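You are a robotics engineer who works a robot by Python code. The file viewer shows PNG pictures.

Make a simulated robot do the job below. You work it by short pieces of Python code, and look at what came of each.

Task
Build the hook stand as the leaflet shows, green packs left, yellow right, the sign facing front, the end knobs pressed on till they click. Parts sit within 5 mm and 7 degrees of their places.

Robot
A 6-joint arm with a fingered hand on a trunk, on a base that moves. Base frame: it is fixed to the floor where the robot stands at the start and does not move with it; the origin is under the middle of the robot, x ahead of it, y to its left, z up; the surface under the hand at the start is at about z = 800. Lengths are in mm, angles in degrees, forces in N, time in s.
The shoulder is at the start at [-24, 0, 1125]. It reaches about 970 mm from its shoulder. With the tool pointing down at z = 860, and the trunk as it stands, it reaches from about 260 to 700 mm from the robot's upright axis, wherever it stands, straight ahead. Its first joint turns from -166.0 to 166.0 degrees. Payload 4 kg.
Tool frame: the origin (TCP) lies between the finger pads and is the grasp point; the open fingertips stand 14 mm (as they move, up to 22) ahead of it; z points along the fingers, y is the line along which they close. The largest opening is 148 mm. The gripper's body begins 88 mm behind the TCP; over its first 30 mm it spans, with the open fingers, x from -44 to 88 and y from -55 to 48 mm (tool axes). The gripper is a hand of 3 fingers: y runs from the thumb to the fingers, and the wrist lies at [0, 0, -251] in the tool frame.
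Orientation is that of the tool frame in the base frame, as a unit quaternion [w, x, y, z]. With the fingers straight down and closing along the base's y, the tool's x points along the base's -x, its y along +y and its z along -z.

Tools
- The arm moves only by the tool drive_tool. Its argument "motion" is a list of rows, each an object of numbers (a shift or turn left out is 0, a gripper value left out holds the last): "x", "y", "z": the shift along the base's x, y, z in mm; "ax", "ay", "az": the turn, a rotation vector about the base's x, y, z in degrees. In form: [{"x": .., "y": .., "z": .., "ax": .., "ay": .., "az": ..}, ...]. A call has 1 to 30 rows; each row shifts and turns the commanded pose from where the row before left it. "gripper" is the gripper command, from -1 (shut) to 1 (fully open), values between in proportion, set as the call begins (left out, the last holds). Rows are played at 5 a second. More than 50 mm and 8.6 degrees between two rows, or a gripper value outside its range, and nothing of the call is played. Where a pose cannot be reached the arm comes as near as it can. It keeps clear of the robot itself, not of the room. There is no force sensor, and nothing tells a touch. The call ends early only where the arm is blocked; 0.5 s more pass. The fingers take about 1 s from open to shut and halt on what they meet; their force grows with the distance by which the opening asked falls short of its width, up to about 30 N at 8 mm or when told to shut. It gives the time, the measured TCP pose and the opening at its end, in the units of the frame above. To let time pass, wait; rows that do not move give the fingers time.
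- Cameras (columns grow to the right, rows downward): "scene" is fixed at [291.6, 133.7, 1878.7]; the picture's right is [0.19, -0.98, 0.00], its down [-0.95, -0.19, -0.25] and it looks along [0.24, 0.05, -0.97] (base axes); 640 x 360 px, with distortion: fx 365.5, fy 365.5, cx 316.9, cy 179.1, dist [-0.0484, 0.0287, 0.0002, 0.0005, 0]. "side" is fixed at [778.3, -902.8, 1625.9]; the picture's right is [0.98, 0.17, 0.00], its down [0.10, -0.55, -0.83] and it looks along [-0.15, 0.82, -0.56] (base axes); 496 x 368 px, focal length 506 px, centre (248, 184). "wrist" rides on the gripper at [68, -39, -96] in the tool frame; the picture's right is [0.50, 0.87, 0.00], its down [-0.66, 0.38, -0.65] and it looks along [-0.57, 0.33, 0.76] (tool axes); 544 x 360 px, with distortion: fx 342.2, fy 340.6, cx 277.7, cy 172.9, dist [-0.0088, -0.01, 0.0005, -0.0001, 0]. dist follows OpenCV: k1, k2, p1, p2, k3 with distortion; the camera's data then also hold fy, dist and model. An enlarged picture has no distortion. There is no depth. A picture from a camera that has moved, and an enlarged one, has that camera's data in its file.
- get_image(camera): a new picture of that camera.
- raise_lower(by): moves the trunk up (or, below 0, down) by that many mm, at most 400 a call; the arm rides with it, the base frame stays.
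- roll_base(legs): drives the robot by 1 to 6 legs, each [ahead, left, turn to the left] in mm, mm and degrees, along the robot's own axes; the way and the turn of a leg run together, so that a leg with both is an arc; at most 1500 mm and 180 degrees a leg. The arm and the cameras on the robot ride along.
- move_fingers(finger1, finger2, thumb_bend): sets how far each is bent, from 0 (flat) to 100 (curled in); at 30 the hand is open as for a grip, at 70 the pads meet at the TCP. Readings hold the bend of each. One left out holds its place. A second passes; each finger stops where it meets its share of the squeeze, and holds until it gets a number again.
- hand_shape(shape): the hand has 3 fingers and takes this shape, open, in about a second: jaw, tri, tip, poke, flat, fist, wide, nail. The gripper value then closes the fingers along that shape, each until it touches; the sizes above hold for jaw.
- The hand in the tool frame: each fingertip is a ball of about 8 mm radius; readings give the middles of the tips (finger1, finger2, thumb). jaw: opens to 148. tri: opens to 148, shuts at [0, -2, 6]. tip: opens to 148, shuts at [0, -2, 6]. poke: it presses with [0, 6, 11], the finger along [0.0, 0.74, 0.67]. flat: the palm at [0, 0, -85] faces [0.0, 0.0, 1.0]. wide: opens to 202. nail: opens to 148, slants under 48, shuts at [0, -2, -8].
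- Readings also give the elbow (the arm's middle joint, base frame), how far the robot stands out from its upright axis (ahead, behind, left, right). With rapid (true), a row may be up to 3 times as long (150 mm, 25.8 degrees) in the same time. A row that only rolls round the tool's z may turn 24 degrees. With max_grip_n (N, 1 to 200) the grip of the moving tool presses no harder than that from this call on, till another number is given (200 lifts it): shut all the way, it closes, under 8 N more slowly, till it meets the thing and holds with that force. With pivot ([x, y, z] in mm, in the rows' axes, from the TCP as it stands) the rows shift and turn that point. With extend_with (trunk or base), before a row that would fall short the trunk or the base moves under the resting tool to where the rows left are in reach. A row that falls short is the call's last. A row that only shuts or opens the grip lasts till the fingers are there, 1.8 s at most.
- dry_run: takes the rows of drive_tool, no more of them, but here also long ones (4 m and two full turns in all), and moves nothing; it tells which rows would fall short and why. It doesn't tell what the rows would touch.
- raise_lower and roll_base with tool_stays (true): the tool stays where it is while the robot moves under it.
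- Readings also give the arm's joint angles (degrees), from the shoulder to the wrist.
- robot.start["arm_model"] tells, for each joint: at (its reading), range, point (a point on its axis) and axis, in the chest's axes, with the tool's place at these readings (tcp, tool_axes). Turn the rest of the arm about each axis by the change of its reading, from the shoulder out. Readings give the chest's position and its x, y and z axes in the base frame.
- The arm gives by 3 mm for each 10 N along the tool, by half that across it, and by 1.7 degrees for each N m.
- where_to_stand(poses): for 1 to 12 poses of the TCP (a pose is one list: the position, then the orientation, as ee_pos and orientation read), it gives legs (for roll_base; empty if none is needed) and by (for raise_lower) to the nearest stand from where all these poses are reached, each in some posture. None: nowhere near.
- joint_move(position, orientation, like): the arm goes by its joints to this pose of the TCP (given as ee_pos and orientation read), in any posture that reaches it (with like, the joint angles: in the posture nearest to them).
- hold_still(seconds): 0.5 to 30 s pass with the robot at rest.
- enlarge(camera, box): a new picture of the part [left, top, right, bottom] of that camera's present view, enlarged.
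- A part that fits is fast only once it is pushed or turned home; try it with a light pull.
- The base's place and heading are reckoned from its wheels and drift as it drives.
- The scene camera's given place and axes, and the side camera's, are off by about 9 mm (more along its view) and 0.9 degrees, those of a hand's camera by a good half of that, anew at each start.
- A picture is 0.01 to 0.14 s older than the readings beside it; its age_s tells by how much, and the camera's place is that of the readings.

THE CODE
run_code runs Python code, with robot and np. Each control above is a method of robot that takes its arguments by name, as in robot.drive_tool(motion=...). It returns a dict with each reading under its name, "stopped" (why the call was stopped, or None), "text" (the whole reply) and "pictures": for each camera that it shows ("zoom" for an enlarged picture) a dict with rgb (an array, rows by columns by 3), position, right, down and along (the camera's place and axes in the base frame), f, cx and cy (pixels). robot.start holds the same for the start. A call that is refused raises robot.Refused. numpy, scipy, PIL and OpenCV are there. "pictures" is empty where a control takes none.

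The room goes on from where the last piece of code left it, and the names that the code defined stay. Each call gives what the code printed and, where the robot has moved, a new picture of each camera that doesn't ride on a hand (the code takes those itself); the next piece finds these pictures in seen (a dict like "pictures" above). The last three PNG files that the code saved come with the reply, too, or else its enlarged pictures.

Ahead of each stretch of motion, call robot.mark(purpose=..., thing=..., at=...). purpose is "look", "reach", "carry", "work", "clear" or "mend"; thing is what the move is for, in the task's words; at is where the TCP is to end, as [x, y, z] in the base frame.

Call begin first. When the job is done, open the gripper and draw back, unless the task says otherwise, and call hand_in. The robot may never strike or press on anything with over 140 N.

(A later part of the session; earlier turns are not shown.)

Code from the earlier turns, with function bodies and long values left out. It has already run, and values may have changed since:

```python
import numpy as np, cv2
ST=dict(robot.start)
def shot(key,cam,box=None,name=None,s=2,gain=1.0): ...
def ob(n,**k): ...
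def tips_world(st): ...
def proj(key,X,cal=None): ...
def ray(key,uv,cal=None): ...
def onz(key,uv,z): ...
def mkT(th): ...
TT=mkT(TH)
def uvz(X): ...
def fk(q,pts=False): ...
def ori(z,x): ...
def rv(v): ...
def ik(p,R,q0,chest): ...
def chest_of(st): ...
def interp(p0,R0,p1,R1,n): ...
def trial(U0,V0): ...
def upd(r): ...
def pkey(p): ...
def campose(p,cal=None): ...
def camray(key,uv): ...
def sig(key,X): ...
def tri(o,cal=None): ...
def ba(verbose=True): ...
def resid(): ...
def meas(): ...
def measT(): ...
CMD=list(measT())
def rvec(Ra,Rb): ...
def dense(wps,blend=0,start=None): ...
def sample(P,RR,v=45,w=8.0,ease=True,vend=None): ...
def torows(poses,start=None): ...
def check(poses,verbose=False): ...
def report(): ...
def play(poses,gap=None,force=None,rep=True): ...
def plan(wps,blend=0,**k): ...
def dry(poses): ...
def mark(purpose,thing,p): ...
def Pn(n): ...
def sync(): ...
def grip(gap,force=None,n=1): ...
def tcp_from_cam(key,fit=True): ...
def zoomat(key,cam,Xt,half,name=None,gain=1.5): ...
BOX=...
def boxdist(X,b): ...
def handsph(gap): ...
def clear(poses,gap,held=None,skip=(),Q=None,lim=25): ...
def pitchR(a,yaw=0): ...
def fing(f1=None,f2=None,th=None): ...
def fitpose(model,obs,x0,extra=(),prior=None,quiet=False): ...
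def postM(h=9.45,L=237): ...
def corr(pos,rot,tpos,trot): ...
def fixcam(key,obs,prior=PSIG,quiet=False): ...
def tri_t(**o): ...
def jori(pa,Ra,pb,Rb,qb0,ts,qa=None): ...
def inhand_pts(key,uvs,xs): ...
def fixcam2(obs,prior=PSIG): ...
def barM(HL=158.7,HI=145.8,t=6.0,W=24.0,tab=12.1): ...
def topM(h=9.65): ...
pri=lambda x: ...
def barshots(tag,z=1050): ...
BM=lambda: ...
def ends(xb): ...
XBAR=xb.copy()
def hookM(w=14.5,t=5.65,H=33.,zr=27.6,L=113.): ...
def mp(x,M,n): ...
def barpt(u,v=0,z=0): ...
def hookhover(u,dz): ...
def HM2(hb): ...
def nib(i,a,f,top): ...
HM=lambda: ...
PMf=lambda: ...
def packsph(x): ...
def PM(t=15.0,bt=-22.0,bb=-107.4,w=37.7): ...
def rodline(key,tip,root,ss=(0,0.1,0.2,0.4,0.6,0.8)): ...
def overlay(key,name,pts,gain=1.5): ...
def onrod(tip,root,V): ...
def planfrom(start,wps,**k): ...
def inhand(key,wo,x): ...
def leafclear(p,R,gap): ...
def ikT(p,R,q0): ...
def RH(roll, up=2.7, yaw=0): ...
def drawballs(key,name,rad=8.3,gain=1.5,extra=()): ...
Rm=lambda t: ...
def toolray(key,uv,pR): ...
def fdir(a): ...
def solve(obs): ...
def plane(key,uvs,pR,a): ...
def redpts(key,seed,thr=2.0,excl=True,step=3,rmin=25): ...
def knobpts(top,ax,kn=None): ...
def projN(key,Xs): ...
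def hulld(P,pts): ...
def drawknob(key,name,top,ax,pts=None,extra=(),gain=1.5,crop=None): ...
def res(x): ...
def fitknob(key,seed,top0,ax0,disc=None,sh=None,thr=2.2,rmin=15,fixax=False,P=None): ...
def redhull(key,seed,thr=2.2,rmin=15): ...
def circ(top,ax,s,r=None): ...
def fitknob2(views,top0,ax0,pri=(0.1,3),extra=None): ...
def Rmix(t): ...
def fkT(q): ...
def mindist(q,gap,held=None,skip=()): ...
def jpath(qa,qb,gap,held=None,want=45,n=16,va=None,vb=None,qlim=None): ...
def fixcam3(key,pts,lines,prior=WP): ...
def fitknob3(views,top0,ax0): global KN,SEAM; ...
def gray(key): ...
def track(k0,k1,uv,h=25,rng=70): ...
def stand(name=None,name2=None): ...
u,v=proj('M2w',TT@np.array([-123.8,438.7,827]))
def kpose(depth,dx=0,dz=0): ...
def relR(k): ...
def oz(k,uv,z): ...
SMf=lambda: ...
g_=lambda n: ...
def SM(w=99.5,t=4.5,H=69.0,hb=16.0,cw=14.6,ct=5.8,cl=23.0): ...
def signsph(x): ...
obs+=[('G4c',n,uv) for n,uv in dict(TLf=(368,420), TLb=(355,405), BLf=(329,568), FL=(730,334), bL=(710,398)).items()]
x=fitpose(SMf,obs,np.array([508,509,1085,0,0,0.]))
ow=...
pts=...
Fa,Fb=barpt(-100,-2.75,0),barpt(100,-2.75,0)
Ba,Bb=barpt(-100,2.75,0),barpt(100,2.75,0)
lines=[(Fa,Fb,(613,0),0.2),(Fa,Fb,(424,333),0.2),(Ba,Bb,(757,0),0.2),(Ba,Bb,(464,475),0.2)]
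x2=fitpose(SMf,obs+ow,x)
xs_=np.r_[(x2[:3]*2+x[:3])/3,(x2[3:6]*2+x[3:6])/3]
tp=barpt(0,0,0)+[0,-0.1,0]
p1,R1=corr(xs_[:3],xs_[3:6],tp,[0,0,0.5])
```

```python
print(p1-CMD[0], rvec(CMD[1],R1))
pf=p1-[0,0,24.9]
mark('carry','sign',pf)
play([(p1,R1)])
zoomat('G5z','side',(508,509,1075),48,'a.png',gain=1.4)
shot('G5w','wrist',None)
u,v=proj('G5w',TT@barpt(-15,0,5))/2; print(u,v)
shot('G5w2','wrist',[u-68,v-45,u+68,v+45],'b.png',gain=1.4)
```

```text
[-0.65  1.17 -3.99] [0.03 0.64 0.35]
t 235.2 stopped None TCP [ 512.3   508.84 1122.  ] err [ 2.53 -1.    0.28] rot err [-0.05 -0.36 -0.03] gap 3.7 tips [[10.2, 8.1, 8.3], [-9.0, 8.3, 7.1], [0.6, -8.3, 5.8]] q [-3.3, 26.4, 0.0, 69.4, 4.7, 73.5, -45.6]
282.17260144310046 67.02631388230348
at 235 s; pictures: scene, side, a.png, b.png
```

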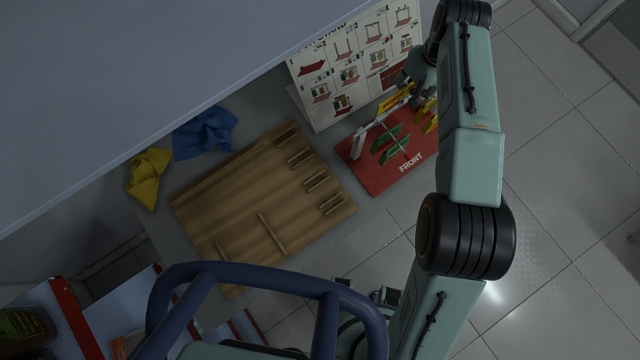

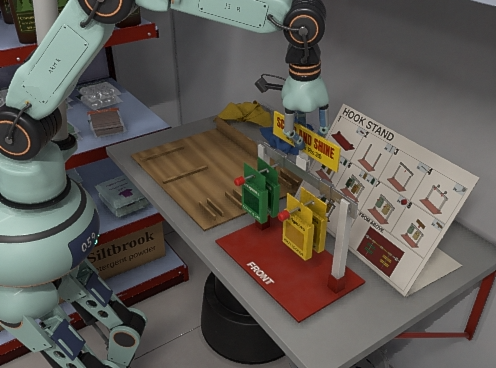

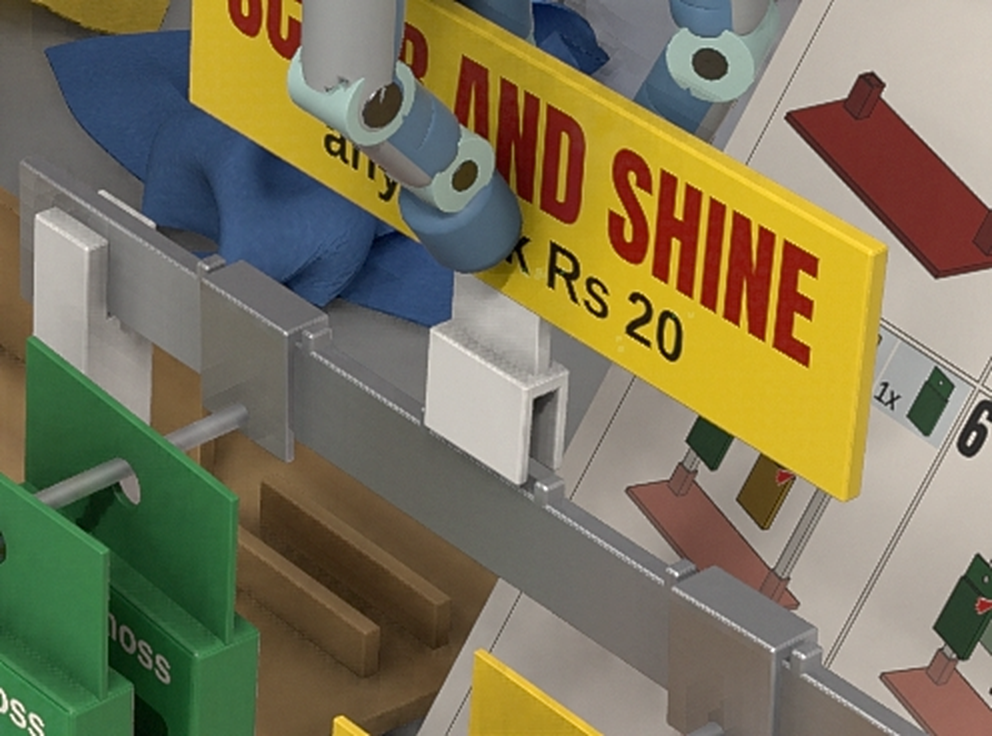

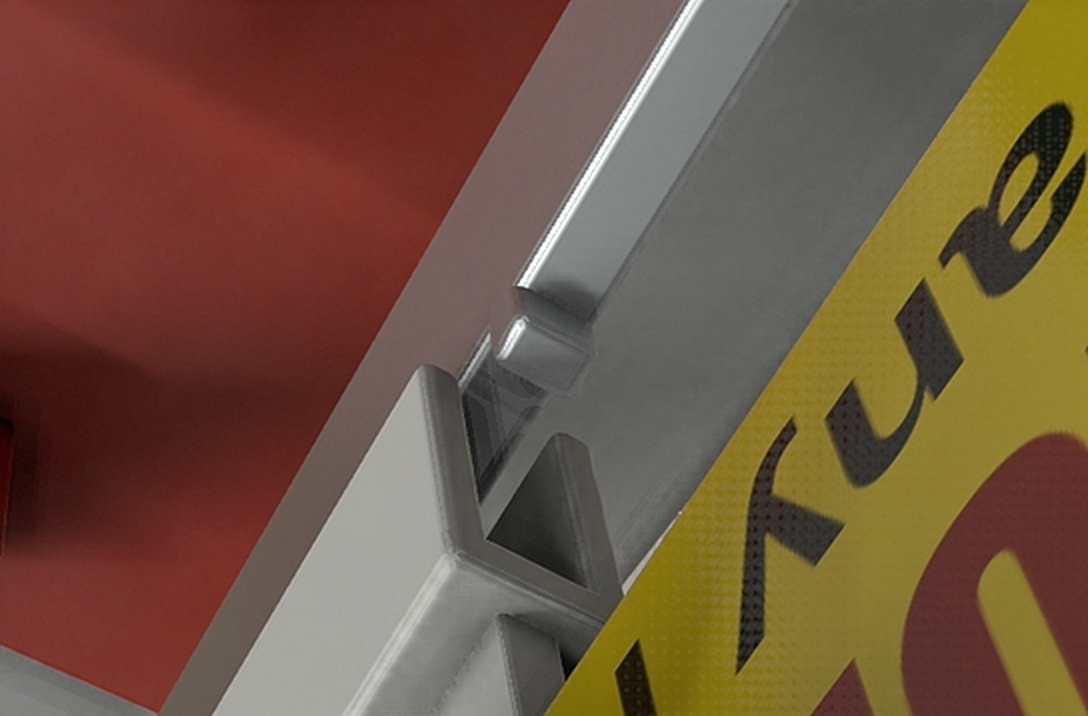

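```python
pts=[(nib(3,'L','F',1),(519,313),0.3),(nib(3,'L','B',1),(596,351),0.3),(nib(3,'R','F',1),(494,360),0.3),(nib(3,'R','B',1),(571,400),0.3),(nib(3,'L','F',0),(512,287),0.3),(nib(3,'R','F',0),(488,330),0.3)]
lines=[(Fa,Fb,(686,0),0.2),(Fa,Fb,(457,376),0.2),(Ba,Bb,(793,0),0.2),(Ba,Bb,(481,502),0.2)]
t=fixcam3('G5w2',pts,lines)
o5=[('G5z',n,uv) for n,uv in dict(FL=(432,329), FR=(526,388), BR=(568,373), bL=(425,424), bR=(521,486), kR=(561,467), TRf=(872,254), TRb=(888,246), BRf=(846,501), BLf=(190,102)).items()]
o5+=[('G5w2',n,uv) for n,uv in dict(bL=(420,362), FL=(452,556), kL=(586,442)).items()]
x5=fitpose(SMf,o5,np.r_[tp,0,0,0.5])
M=SMf(); print('clip bottom centre',(mp(x5,M,'bL')+mp(x5,M,'kR'))/2, 'bar',barpt(0,0,0))
overlay('G5w2','a.png',[nib(3,a,f,t) for a in 'LR' for f in 'FB' for t in (0,1)]+[mp(x5,SMf(),n) for n in ('bL','FL','kL','bR')])
overlay('G5z','b.png',[nib(i,a,f,t) for i in (2,3,4,5) for a in 'LR' for f in 'FB' for t in (1,)]+[mp(x5,SMf(),n) for n in ('bL','FL','FR','BR','kR','bR')])
```

```text
camfix [ 1.17 -2.26  0.54  0.09  0.01  0.06] [ 0.3  0.9  0.1  0.4  1.5  0.2 -0.3 -0.6 -0.1 -0.2 -0.5 -0.1 -0.   0.  -0.  -0.4 -0.8 -0.2 -0.2  0.4  0.1 -0.6]
TCP fit [ 508.91  508.38 1120.68] fit-CMD [-0.86 -1.46 -1.05]
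pos [ 509.19  508.42 1080.79] rot [ 0.37 -0.19  0.66] extra [] sd [0.08 0.09 0.12 0.2  0.08 0.12]
[('G5z', 'FL', [1.0, 2.0]), ('G5z', 'FR', [-3.0, -1.0]), ('G5z', 'BR', [-2.0, 1.0]), ('G5z', 'bL', [-0.0, 1.0]), ('G5z', 'bR', [-1.0, 0.0]), ('G5z', 'kR', [-2.0, -2.0]), ('G5z', 'TRf', [-1.0, 1.0]), ('G5z', 'TRb', [1.0, -1.0]), ('G5z', 'BRf', [0.0, 0.0]), ('G5z', 'BLf', [-0.0, 2.0]), ('G5w2', 'bL', [-5.0, -0.0]), ('G5w2', 'FL', [2.0, 6.0]), ('G5w2', 'kL', [8.0, 0.0])]
clip bottom centre [ 509.27  508.56 1057.73] bar [ 508.13  509.42 1053.15]
at 235 s; pictures: a.png, b.png
```

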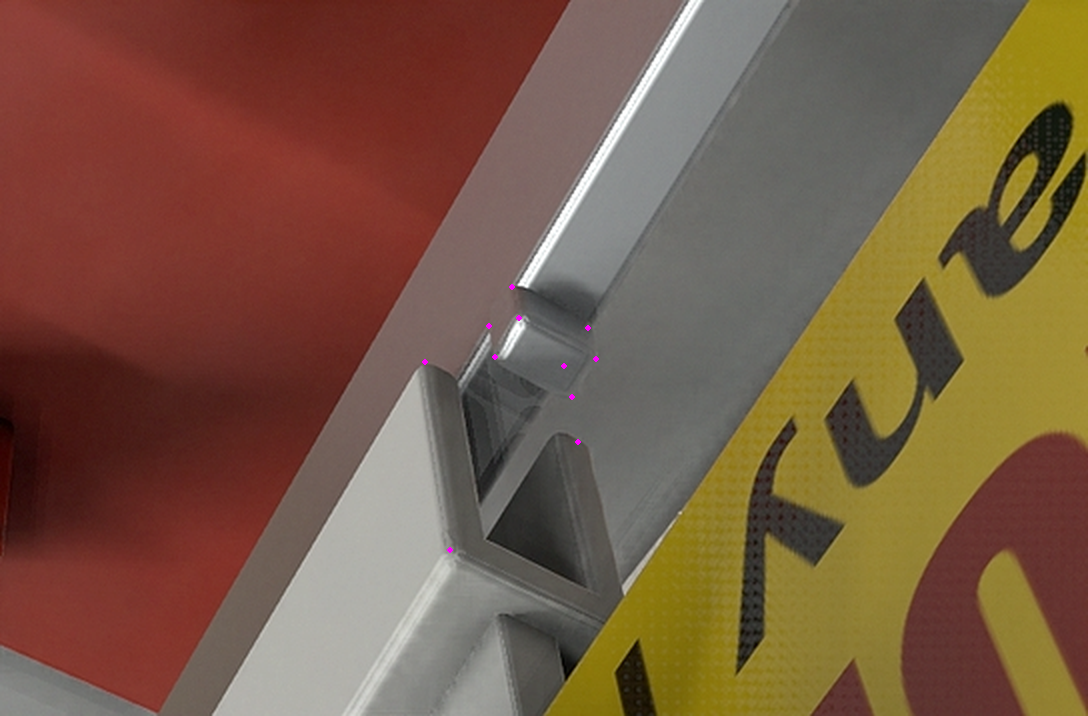

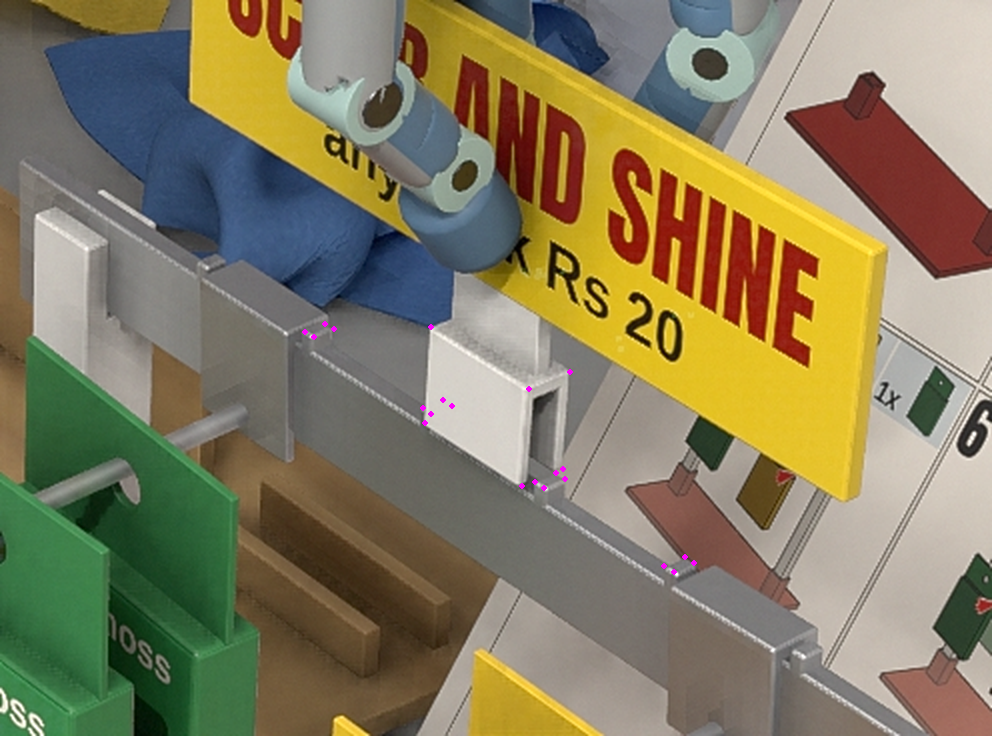

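```python
p2=CMD[0]+[-1.1,0.8,-3.0]; R2=CMD[1].copy()
play([(p2,R2)])
zoomat('G6z','side',(508,509,1075),48,'a.png',gain=1.4)
shot('G6w2','wrist',[282-60,67-30,282+60,67+50],'b.png',gain=1.4)
```

```text
t 235.9 stopped None TCP [ 507.19  511.16 1119.4 ] err [-1.48  0.52  0.68] rot err [-0.05 -0.36 -0.03] gap 3.7 tips [[10.2, 8.1, 8.3], [-9.0, 8.3, 7.1], [0.6, -8.3, 5.8]] q [-3.7, 26.3, 0.0, 69.9, 4.6, 73.0, -45.2]
at 236 s; pictures: scene, side, a.png, b.png
```

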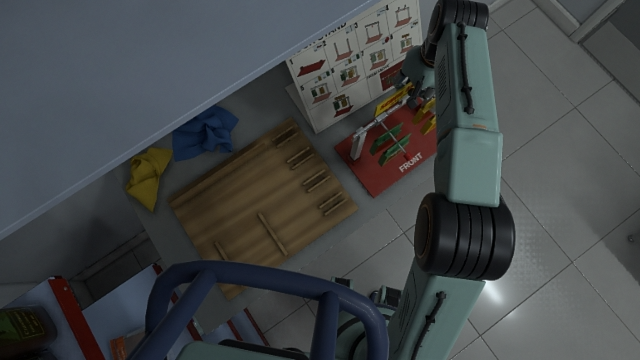

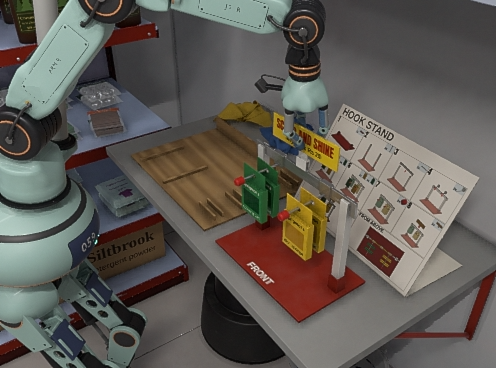

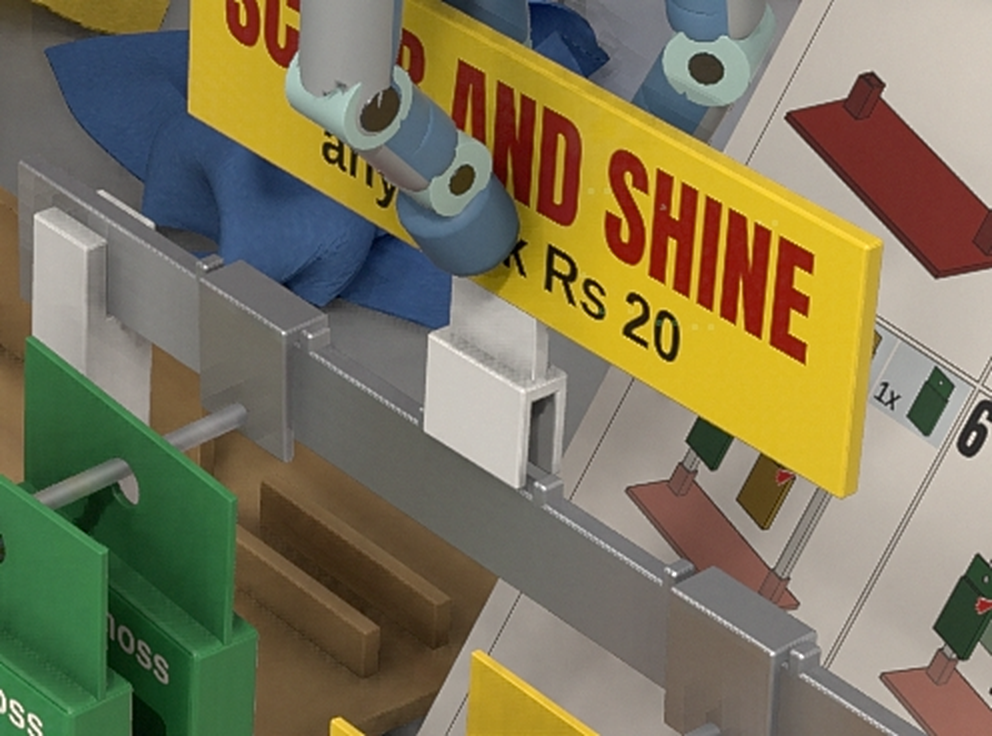

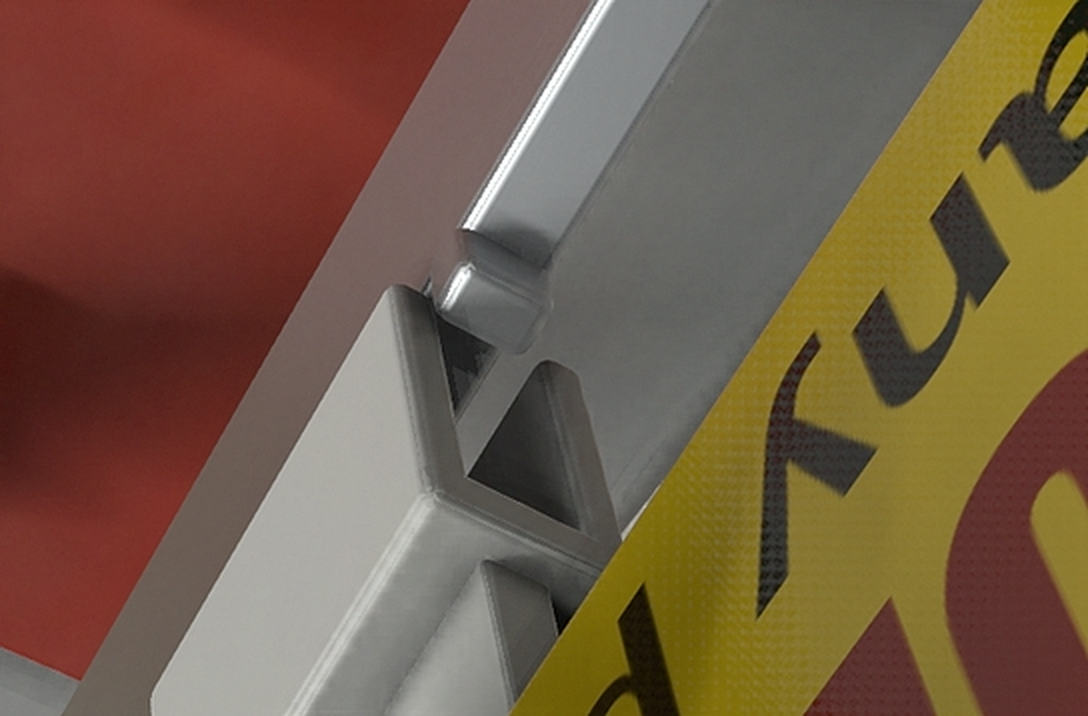

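```python
pts=[(nib(3,'L','F',1),(463,260),0.3),(nib(3,'L','B',1),(553,303),0.3),(nib(3,'R','F',1),(436,311),0.3),(nib(3,'R','B',1),(525,357),0.3),(nib(3,'L','F',0),(457,228),0.3),(nib(3,'R','F',0),(429,277),0.3)]
lines=[(Fa,Fb,(592,0),0.2),(Ba,Bb,(714,0),0.2),(Ba,Bb,(455,416),0.2)]
t=fixcam3('G6w2',pts,lines)
o6=[('G6z',n,uv) for n,uv in dict(FL=(429,334), FR=(523,393), BR=(565,377), bL=(423,429), bR=(519,490), kR=(558,471), TRf=(868,251), TRb=(884,243), BRf=(842,498), BLf=(188,113)).items()]
o6+=[('G6w2',n,uv) for n,uv in dict(bL=(391,281), FL=(428,497), kL=(577,372), bR=(148,700)).items()]
x6=fitpose(SMf,o6,x5)
M=SMf(); print('clip bottom centre',(mp(x6,M,'bL')+mp(x6,M,'kR'))/2, 'bar',barpt(0,0,0))
overlay('G6w2','a.png',[nib(3,a,f,t) for a in 'LR' for f in 'FB' for t in (0,1)]+[mp(x6,SMf(),n) for n in ('bL','FL','kL','bR')])
# inner gap from wrist picture, on the clip's left face plane
def onplane(k,uv,P,n):
    c,d=ray(k,uv); c=TT.T@c; d=TT.T@d; return c+d*((P-c)@n)/(d@n)
Rr=rv(x6[3:6]); P=mp(x6,M,'FL')
for uv in [(468,476),(582,529),(430,300),(548,362)]:
    X=onplane('G6w2',uv,P,Rr[:,0]); print(uv,X.round(2),(Rr.T@(X-x6[:3])).round(2))
print(barpt(-15,-2.75,0),barpt(-15,2.75,0))
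```

```text
camfix [ 0.51 -1.17  0.67  0.05  0.01  0.03] [ 0.2  0.7  0.1  0.5  1.2  0.3 -0.2 -0.5 -0.1 -0.1 -0.7 -0.   0.1  0.   0.  -0.5 -0.8 -0.2  0.1 -0.1  0.1]
TCP fit [ 506.56  510.44 1117.73] fit-CMD [-2.11 -0.2  -1.  ]
pos [ 507.07  509.96 1078.24] rot [ 0.24 -0.87  0.73] extra [] sd [0.08 0.08 0.13 0.19 0.09 0.12]
[('G6z', 'FL', [-0.0, 2.0]), ('G6z', 'FR', [-4.0, 1.0]), ('G6z', 'BR', [-3.0, 2.0]), ('G6z', 'bL', [-1.0, 1.0]), ('G6z', 'bR', [-2.0, 1.0]), ('G6z', 'kR', [-3.0, -1.0]), ('G6z', 'TRf', [0.0, 1.0]), ('G6z', 'TRb', [2.0, -1.0]), ('G6z', 'BRf', [-1.0, -1.0]), ('G6z', 'BLf', [-1.0, 3.0]), ('G6w2', 'bL', [-3.0, 5.0]), ('G6w2', 'FL', [2.0, 12.0]), ('G6w2', 'kL', [9.0, 7.0]), ('G6w2', 'bR', [1.0, -4.0])]
clip bottom centre [ 507.42  510.06 1055.18] bar [ 508.13  509.42 1053.15]
(468, 476) [ 492.1   506.95 1074.82] [-15.06  -2.84  -3.18]
(582, 529) [ 492.02  513.6  1074.55] [-15.06   3.81  -3.47]
(430, 300) [ 492.39  506.52 1055.73] [-15.06  -3.34 -22.27]
(548, 362) [ 492.29  513.94 1055.98] [-15.06   4.07 -22.05]
[ 493.16  506.53 1053.15] [ 493.11  512.03 1053.15]
at 236 s; pictures: a.png
```

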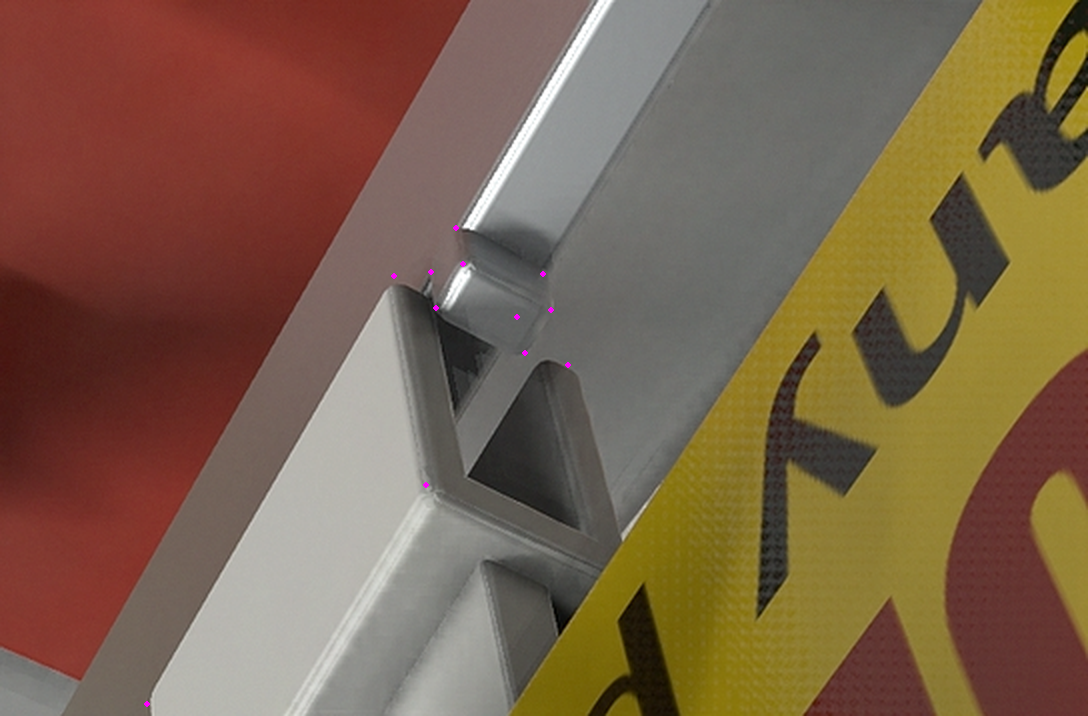

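```python
p3=CMD[0]+[0.6,-0.75,-1.0]; R3=CMD[1].copy()
play([(p3,R3),(p3-[0,0,2.0],R3),(p3-[0,0,4.5],R3)])
zoomat('G7z','side',(508,509,1075),48,'a.png',gain=1.4)
shot('G7w2','wrist',[282-60,67-30,282+60,67+50],'b.png',gain=1.4)
```

```text
t 236.9 stopped None TCP [ 510.    510.39 1113.2 ] err [ 0.73  0.49 -0.02] rot err [-0.05 -0.36 -0.03] gap 3.7 tips [[10.2, 8.1, 8.3], [-9.0, 8.3, 7.1], [0.6, -8.3, 5.8]] q [-3.5, 26.6, 0.0, 70.5, 4.7, 72.1, -45.5]
at 237 s; pictures: scene, side, a.png, b.png
```

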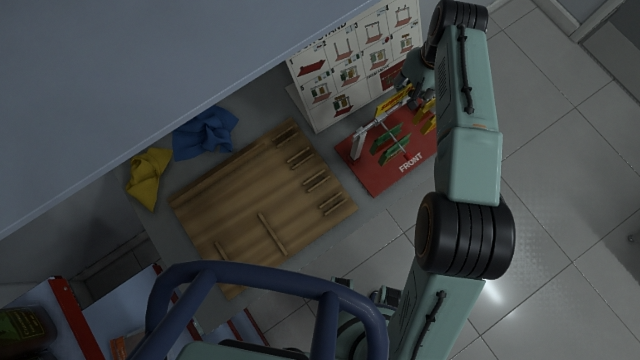

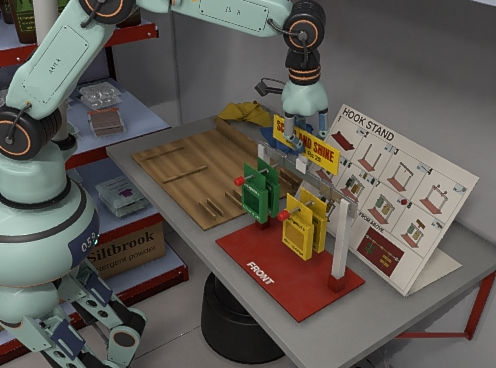

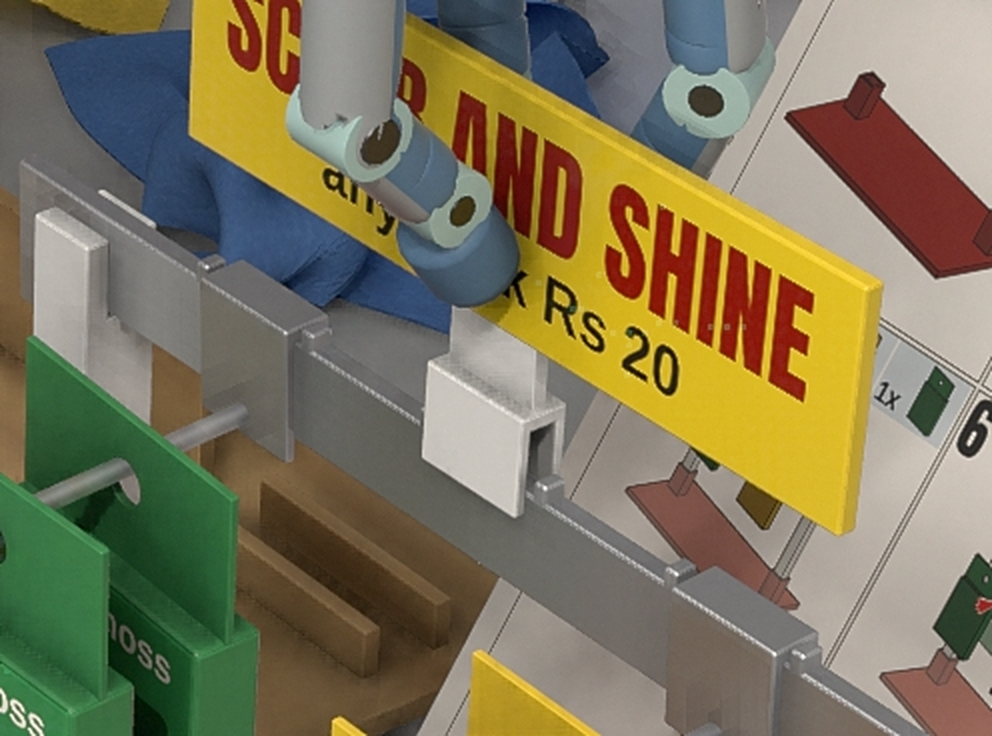

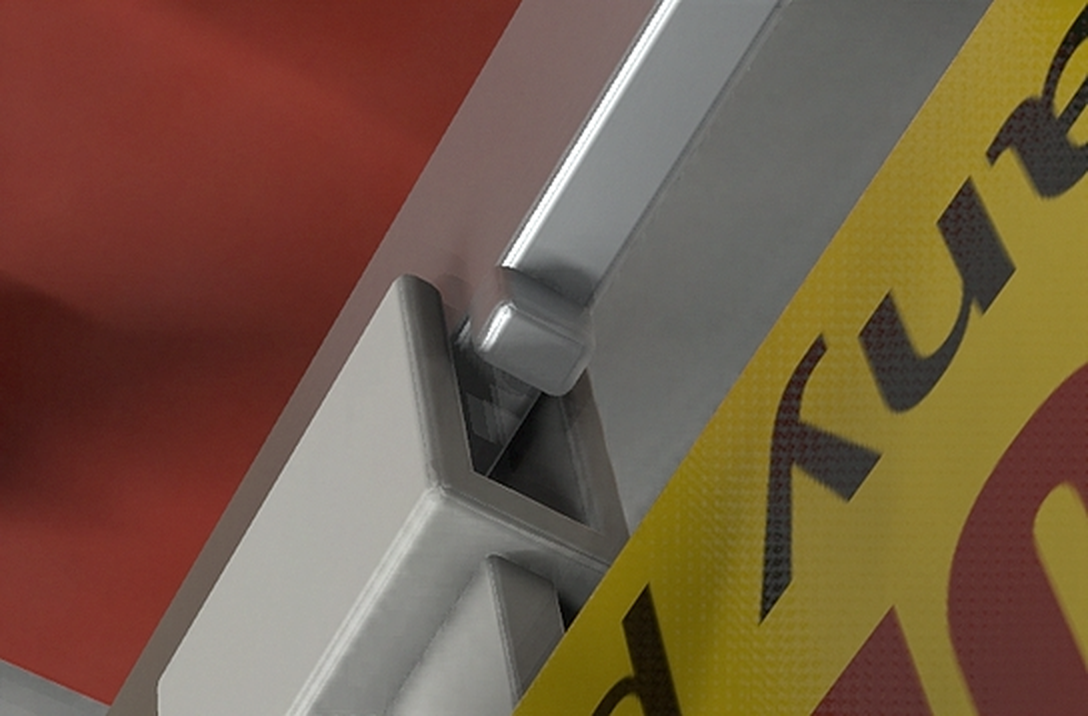

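```python
pts=[(nib(3,'L','F',1),(505,300),0.3),(nib(3,'L','B',1),(597,345),0.3),(nib(3,'R','F',1),(477,351),0.3),(nib(3,'R','B',1),(566,400),0.3),(nib(3,'L','F',0),(498,266),0.3),(nib(3,'R','F',0),(468,315),0.3)]
lines=[(Fa,Fb,(656,0),0.2),(Ba,Bb,(784,0),0.2),(Ba,Bb,(487,478),0.2)]
t=fixcam3('G7w2',pts,lines)
o7=[('G7z',n,uv) for n,uv in dict(FL=(428,364), FR=(522,424), BR=(564,408), bL=(421,458), bR=(517,520), TRf=(867,291), TRb=(883,283), BRf=(840,536), BLf=(189,135)).items()]
o7+=[('G7w2',n,uv) for n,uv in dict(bL=(402,272), FL=(432,488), bR=(156,682)).items()]
x7=fitpose(SMf,o7,x6)
M=SMf(); print('clip bottom centre',(mp(x7,M,'bL')+mp(x7,M,'kR'))/2, 'bar',barpt(0,0,0))
print(CMD[0])
print(BOX)
```

```text
camfix [ 0.1  -2.73  1.16  0.11 -0.08  0.12] [ 0.2  0.7  0.1  0.4  1.   0.2 -0.1 -0.2 -0.  -0.4 -0.7 -0.2  0.1  0.1  0.1 -0.5 -0.5 -0.2  0.5  0.  -0.9]
TCP fit [ 508.14  509.48 1111.27] fit-CMD [-1.13 -0.41 -1.96]
pos [ 508.14  509.07 1071.74] rot [-0.05 -0.28  0.64] extra [] sd [0.09 0.08 0.13 0.21 0.08 0.12]
[('G7z', 'FL', [1.0, 2.0]), ('G7z', 'FR', [-3.0, 0.0]), ('G7z', 'BR', [-2.0, 1.0]), ('G7z', 'bL', [-1.0, 0.0]), ('G7z', 'bR', [-1.0, -0.0]), ('G7z', 'TRf', [-1.0, 0.0]), ('G7z', 'TRb', [1.0, -2.0]), ('G7z', 'BRf', [0.0, -1.0]), ('G7z', 'BLf', [0.0, -0.0]), ('G7w2', 'bL', [1.0, 6.0]), ('G7w2', 'FL', [-1.0, 9.0]), ('G7w2', 'bR', [2.0, -13.0])]
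clip bottom centre [ 508.26  509.05 1048.68] bar [ 508.13  509.42 1053.15]
[ 509.27  509.89 1113.22]
{'table': ((-255, 335, 700), (780, 960, 803)), 'tray': ((-155, 380, 803), (297, 725, 808)), 'base': ((347, 380, 803), (665, 580, 809)), 'sockL': ((358, 494, 809), (386, 522, 850)), 'sockR': ((625, 497, 809), (654, 526, 850)), 'rail': ((-150, 697, 808), (185, 706, 862)), 'cab': ((-900, 526, 1449), (1200, 960, 1900)), 'shelf': ((-900, -300, 0), (-293, 600, 1900)), 'postR': ((632, 500, 849), (653, 521, 1049)), 'postL': ((363, 498, 849), (384, 519, 1049)), 'xbar': ((348, 505, 1016), (669, 514, 1057)), 'hookR': ((568, 503, 1022), (600, 517, 1057)), 'hookL': ((418, 502, 1022), (451, 516, 1057)), 'holdG1': ((200, 420, 808), (285, 450, 828)), 'rodL': ((431, 396, 1022), (437.5, 503, 1032)), 'rodR': ((581.5, 395, 1020), (587.5, 504, 1032)), 'G1': ((396, 462, 915), (473, 480, 1044)), 'holdY1': ((203, 589, 808), (284, 620, 826)), 'Y1': ((546, 464, 915), (623, 482, 1044)), 'holdG2': ((202, 504, 808), (283, 535, 826)), 'G2': ((396, 427, 915), (473, 445, 1042)), 'holdY2': ((200, 675, 808), (285, 705, 828)), 'leaf0': ((np.float64(328.0), np.float64(645.0), np.int64(803)), (760, 960, np.int64(825))), 'leaf1': ((np.float64(328.66), np.float64(657.584), np.int64(825)), (760, 960, np.int64(847))), 'leaf2': ((np.float64(329.32), np.float64(670.168), np.int64(847)), (760, 960, np.int64(869))), 'leaf3': ((np.float64(329.98), np.float64(682.752), np.int64(869)), (760, 960, np.int64(891))), 'leaf4': ((np.float64(330.64), np.float64(695.336), np.int64(891)), (760, 960, np.int64(913))), 'leaf5': ((np.float64(331.3), np.float64(707.92), np.int64(913)), (760, 960, np.int64(935))), 'leaf6': ((np.float64(331.96), np.float64(720.504), np.int64(935)), (760, 960, np.int64(957))), 'leaf7': ((np.float64(332.62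), np.float64(733.088), np.int64(957)), (760, 960, np.int64(979))), 'leaf8': ((np.float64(333.28), np.float64(745.672), np.int64(979)), (760, 960, np.int64(1001))), 'leaf9': ((np.float64(333.94), np.float64(758.256), np.int64(1001)), (760, 960, np.int64(1023))), 'leaf10': ((np.float64(334.6), np.float64(770.84), np.int64(1023)), (760, 960, np.int64(1045))), 'leaf11': ((np.float64(335.26), np.float64(783.424), np.int64(1045)), (760, 960, np.int64(1067))), 'leaf12': ((np.float64(335.92), np.float64(796.008), np.int64(1067)), (760, 960, np.int64(1089))), 'Y2': ((546, 428, 915), (623, 446, 1042)), 'stick': ((-105.5, 393, 808), (-97, 545, 817.5)), 'knobL': ((425.5, 384, 1013), (444, 406, 1034)), 'knobR': ((575.5, 385, 1013), (594, 407, 1034))}
at 237 s; pictures: none, as the robot has not moved
```

```python
p4=CMD[0]+[0,0.15,0]; R4=CMD[1].copy()
play([(p4-[0,0,d],R4) for d in (4.5,9,12.5,14.5,15.7)])
zoomat('G8z','side',(508,509,1075),48,'a.png',gain=1.4)
shot('G8w2','wrist',[282-60,67-30,282+60,67+50],'b.png',gain=1.4)
```

```text
t 238.3 stopped None TCP [ 508.66  510.49 1098.6 ] err [-0.61  0.45  1.08] rot err [-0.05 -0.36 -0.03] gap 4.0 tips [[10.2, 8.1, 8.3], [-9.0, 8.3, 7.1], [0.6, -8.3, 5.8]] q [-3.5, 27.1, 0.0, 72.1, 4.8, 70.0, -45.6]
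at 238 s; pictures: scene, side, a.png, b.png
```

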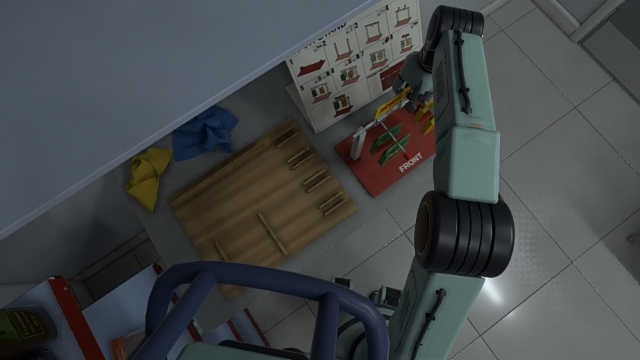

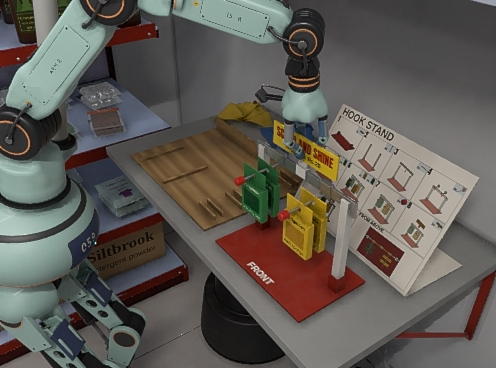

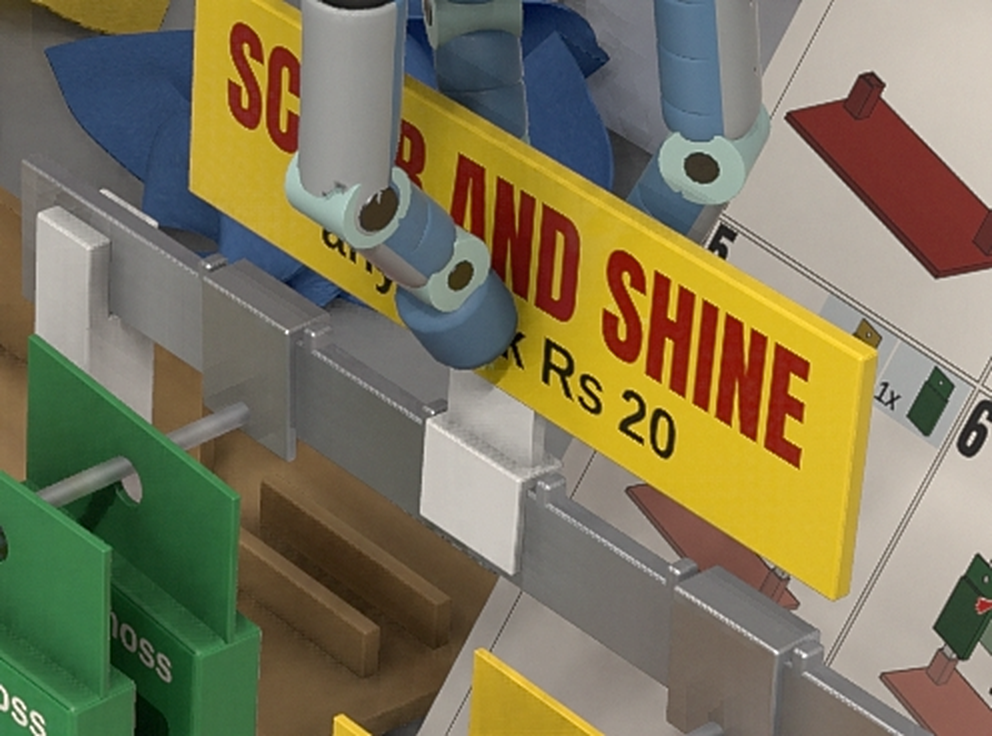

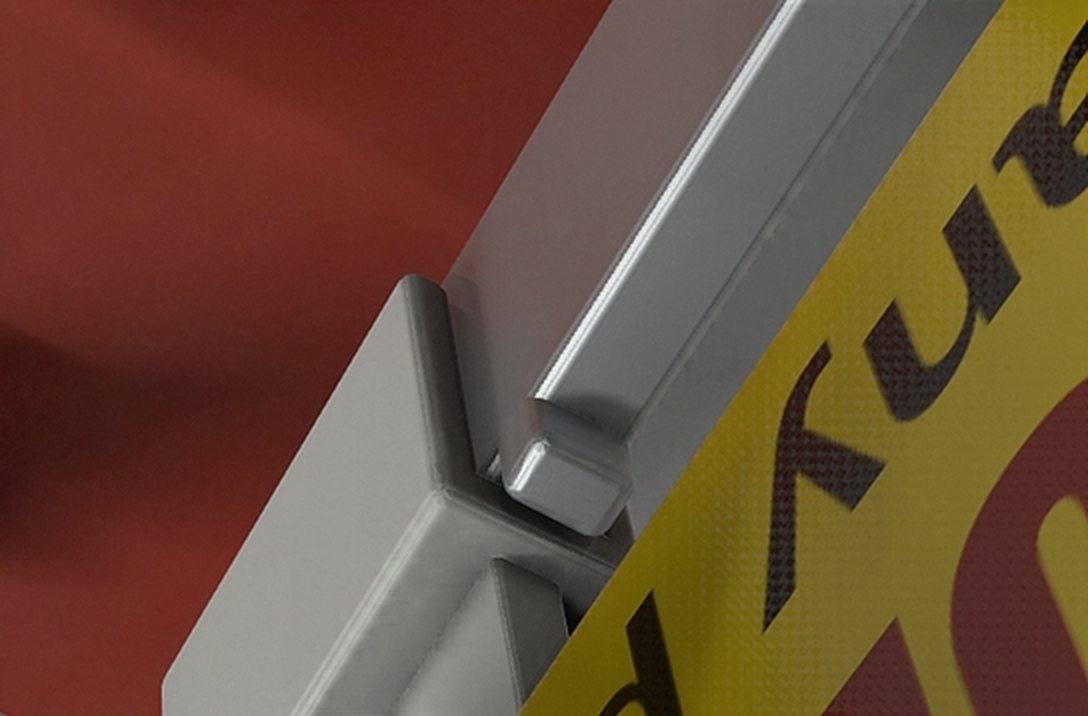

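```python
o8=[('G8z',n,uv) for n,uv in dict(FL=(426,420), FR=(520,481), BR=(560,465), bL=(419,513), bR=(513,575), TRf=(865,355), TRb=(880,347), BRf=(836,601), BLf=(190,186)).items()]
pts=[(nib(3,'L','F',1),(537,434),0.3),(nib(3,'L','B',1),(636,484),0.3),(nib(3,'R','F',1),(503,488),0.3),(nib(3,'R','B',1),(600,540),0.3),(nib(3,'L','F',0),(528,398),0.3)]
lines=[(Fa,Fb,(780,0),0.2),(Ba,Bb,(925,0),0.2)]
t=fixcam3('G8w2',pts,lines)
o8+=[('G8w2',n,uv) for n,uv in dict(bL=(406,272), FL=(437,491), bR=(160,684)).items()]
x8=fitpose(SMf,o8,x7)
print(ST['fingertips'], ST['bend'])
```

```text
camfix [ 0.7  -2.54  0.89  0.05  0.07 -0.11] [ 0.2  0.9  0.1  0.4  0.7  0.2 -0.5 -0.  -0.3 -0.6 -0.7 -0.4 -0.1 -0.3 -0.   0.2 -0.8]
TCP fit [ 508.75  509.79 1095.75] fit-CMD [-0.52 -0.25 -1.77]
pos [ 508.2   509.32 1058.08] rot [-0.58  0.04  0.69] extra [] sd [0.09 0.1  0.13 0.23 0.1  0.13]
[('G8z', 'FL', [1.0, 2.0]), ('G8z', 'FR', [-2.0, 0.0]), ('G8z', 'BR', [-2.0, 0.0]), ('G8z', 'bL', [1.0, 1.0]), ('G8z', 'bR', [-0.0, -1.0]), ('G8z', 'TRf', [-1.0, -1.0]), ('G8z', 'TRb', [0.0, -4.0]), ('G8z', 'BRf', [1.0, 2.0]), ('G8z', 'BLf', [2.0, -2.0]), ('G8w2', 'bL', [-1.0, 4.0]), ('G8w2', 'FL', [-5.0, 2.0]), ('G8w2', 'bR', [7.0, -13.0])]
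[[10.2, 8.1, 8.3], [-9.0, 8.3, 7.1], [0.6, -8.3, 5.8]] [67.0, 67.0, 70.0]
at 238 s; pictures: none, as the robot has not moved
```

```python
p5=CMD[0]-[0,0,1.6]
mark('work','sign',p5)
play([(p5,CMD[1].copy())])
zoomat('G9z','side',(508,509,1075),48,'a.png',gain=1.4)
shot('G9w2','wrist',[282-60,67-30,282+60,67+50],'b.png',gain=1.4)
for uv in [(426,420),(513,575),(520,481),(865,355),(836,601),(378,209),(700,168),(548,487),(680,570)]:
    print(uv,track('G8z','G9z',np.array(uv,float),h=16,rng=20))
X=mp(x8,SMf(),'FL'); print(proj('G8z',TT@(X-[0,0,1]))-proj('G8z',TT@X))
```

```text
t 238.7 stopped None TCP [ 508.52  510.49 1098.3 ] err [-0.75  0.45  2.38] rot err [-0.11 -0.51 -0.04] gap 3.9 tips [[10.2, 8.1, 8.3], [-9.0, 8.3, 7.1], [0.6, -8.3, 5.8]] q [-3.5, 27.1, 0.0, 72.2, 4.8, 69.9, -45.7]
(426, 420) (array([-0.09, -0.09]), np.float32(0.9929593))
(513, 575) (array([ 0.01, -0.05]), np.float32(0.9972729))
(520, 481) (array([-0.23, -0.19]), np.float32(0.99303705))
(865, 355) (array([ 0.02, -0.06]), np.float32(0.99768895))
(836, 601) (array([-0.16, -0.14]), np.float32(0.9964412))
(378, 209) (array([-1.15,  1.52]), np.float32(0.9724373))
(700, 168) (array([-0.47,  1.01]), np.float32(0.9750088))
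(548, 487) (array([-0.16, -0.26]), np.float32(0.9765657))
(680, 570) (array([-0.29,  0.03]), np.float32(0.96033275))
[-0.26  4.12]
at 239 s; pictures: scene, side, a.png, b.png
```

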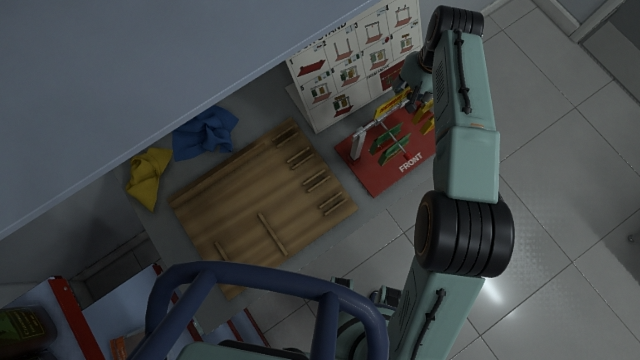

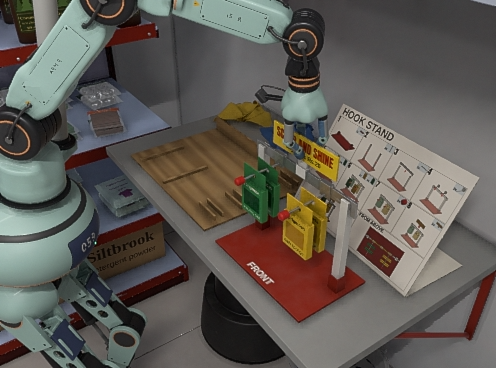

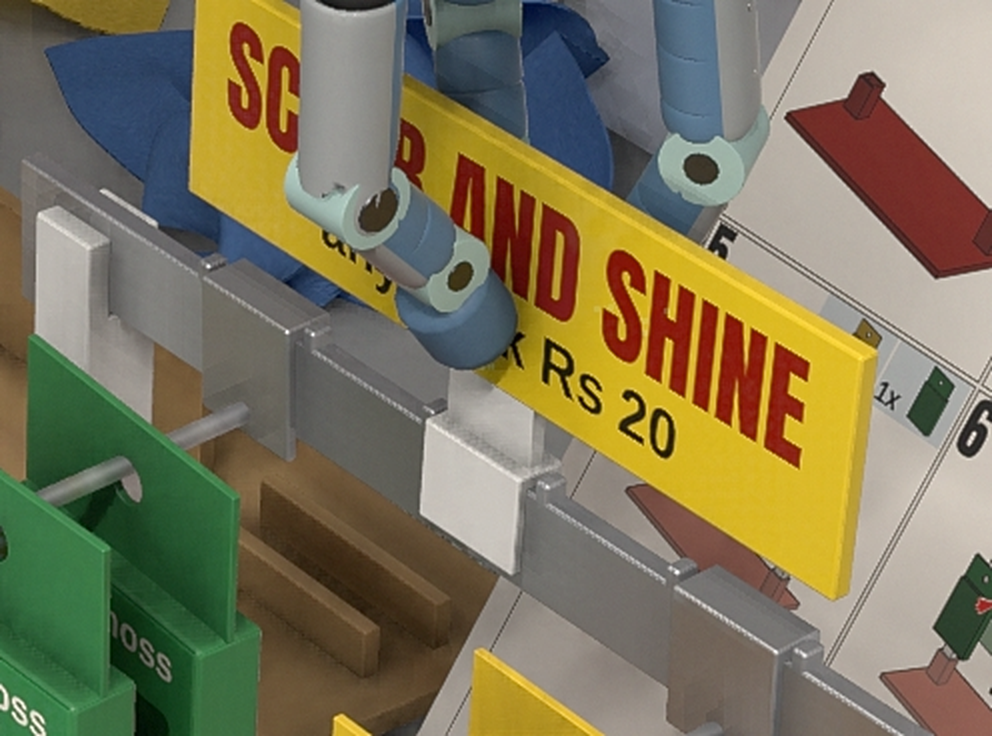

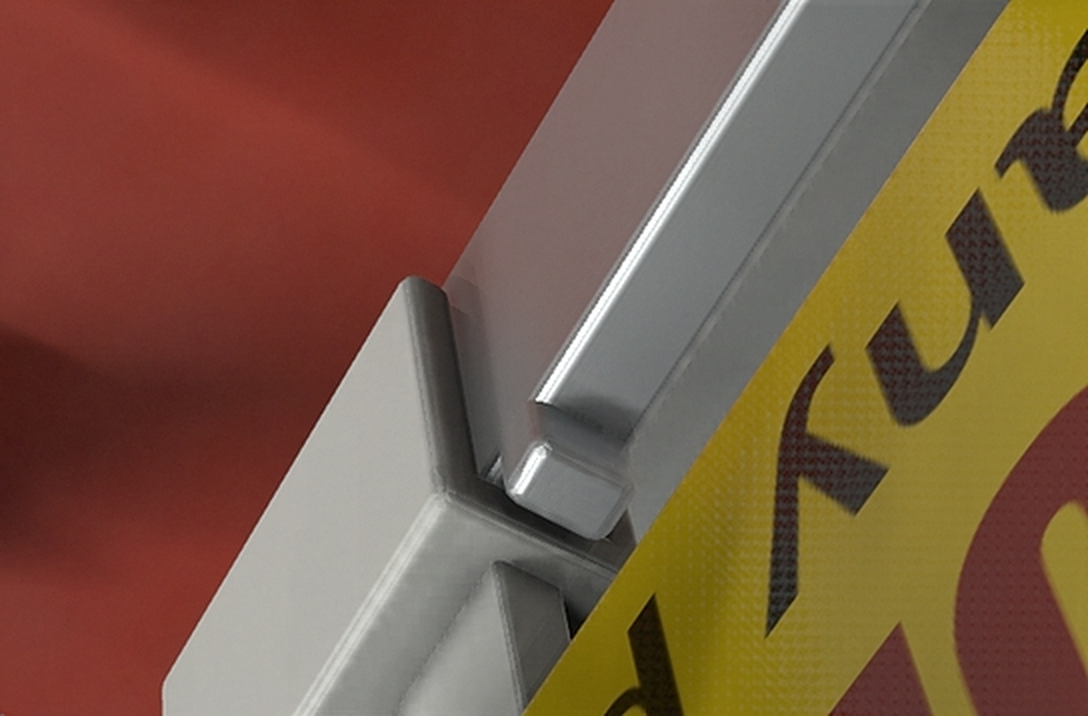

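```python
BOX['sign']=((407,505,1072),(609,514,1128)); BOX['signclip']=((492,503,1033),(524,516,1073))
print(uvz(chest_of(ST)[0]), ST['robot x, y, heading'])
R0=CMD[1].copy(); p0=CMD[0].copy()
def Rt(a,yaw=0): return rv([0,0,yaw])@rv([a,0,0])@R0
wps=[(p0+[0,0,28],Rt(7)),(p0+[0,-1,62],Rt(18)),(np.array([500,470,1185.]),Rt(21)),(np.array([430,340,1190.]),Rt(18))]
ps=plan(wps,blend=24,v=45,w=7)
Q=check(ps,True)
for g in (50,60,70): clear(ps,g,Q=Q,lim=60)
dry(ps)
```

```text
[  91.97   38.28 1128.7 ] [150.8, -37.2, 0.1]
[ 509.  510. 1107.] [ -2.  25.  74.   8.  68. -48.] 0.0 [ 279.  227. 1418.  517.  472. 1355.]
[ 509.  510. 1131.] [ -0.  22.  77.  13.  65. -52.] 0.0 [ 270.  208. 1433.  517.  444. 1373.]
[ 509.  508. 1152.] [  2.  18.  81.  20.  62. -58.] 0.0 [ 260.  190. 1446.  517.  416. 1385.]
[ 502.  480. 1177.] [  6.  12.  87.  25.  61. -64.] 0.0 [ 239.  162. 1464.  510.  371. 1403.]
[ 486.  444. 1186.] [  8.   7.  94.  27.  61. -67.] 0.0 [ 214.  138. 1479.  493.  333. 1411.]
[ 466.  407. 1187.] [ 11.   1. 100.  27.  61. -70.] 0.0 [ 188.  117. 1489.  474.  300. 1414.]
[ 447.  371. 1189.] [ 13.  -4. 106.  27.  62. -72.] 0.0 [ 160.   99. 1496.  454.  267. 1417.]
[ 435.  349. 1190.] [ 15.  -7. 109.  27.  63. -74.] 0.0 [ 143.   89. 1499.  443.  247. 1419.]
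[ 430.  340. 1190.] [ 16.  -8. 111.  27.  63. -75.] 0.0 [ 136.   86. 1499.  438.  239. 1419.]
rows 9 ik err 0.0 end q [ 16.  -8.   0. 111.  27.  63. -75.] max dq [4. 6. 0. 7. 7. 3. 6.] min|q6| 61.0
clearance (mm,row) {('hand', 'cab'): (40, 0), ('hand', 'xbar'): (39, 0), ('hand', 'hookR'): (48, 0), ('hand', 'hookL'): (48, 0), ('hand', 'G1'): (55, 0), ('hand', 'Y1'): (55, 0), ('hand', 'sign'): (4, 1), ('hand', 'signclip'): (25, 0), ('arm', 'cab'): (53, 0)}
clearance (mm,row) {('hand', 'cab'): (40, 0), ('hand', 'xbar'): (40, 0), ('hand', 'hookR'): (46, 0), ('hand', 'hookL'): (47, 0), ('hand', 'G1'): (55, 0), ('hand', 'Y1'): (54, 0), ('hand', 'sign'): (6, 0), ('hand', 'signclip'): (28, 0), ('arm', 'cab'): (53, 0)}
clearance (mm,row) {('hand', 'cab'): (40, 0), ('hand', 'xbar'): (42, 0), ('hand', 'hookR'): (45, 0), ('hand', 'hookL'): (46, 0), ('hand', 'G1'): (54, 0), ('hand', 'Y1'): (53, 0), ('hand', 'G2'): (60, 0), ('hand', 'Y2'): (59, 0), ('hand', 'sign'): (8, 0), ('hand', 'signclip'): (32, 0), ('arm', 'cab'): (53, 0)}
every row is in reach
fingertips at the last pose, as now bent (base frame): [[546.0, -35.0, 1186.0], [560.0, -48.0, 1187.0], [543.0, -53.0, 1182.0]]
at 239 s; pictures: scene, side
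```

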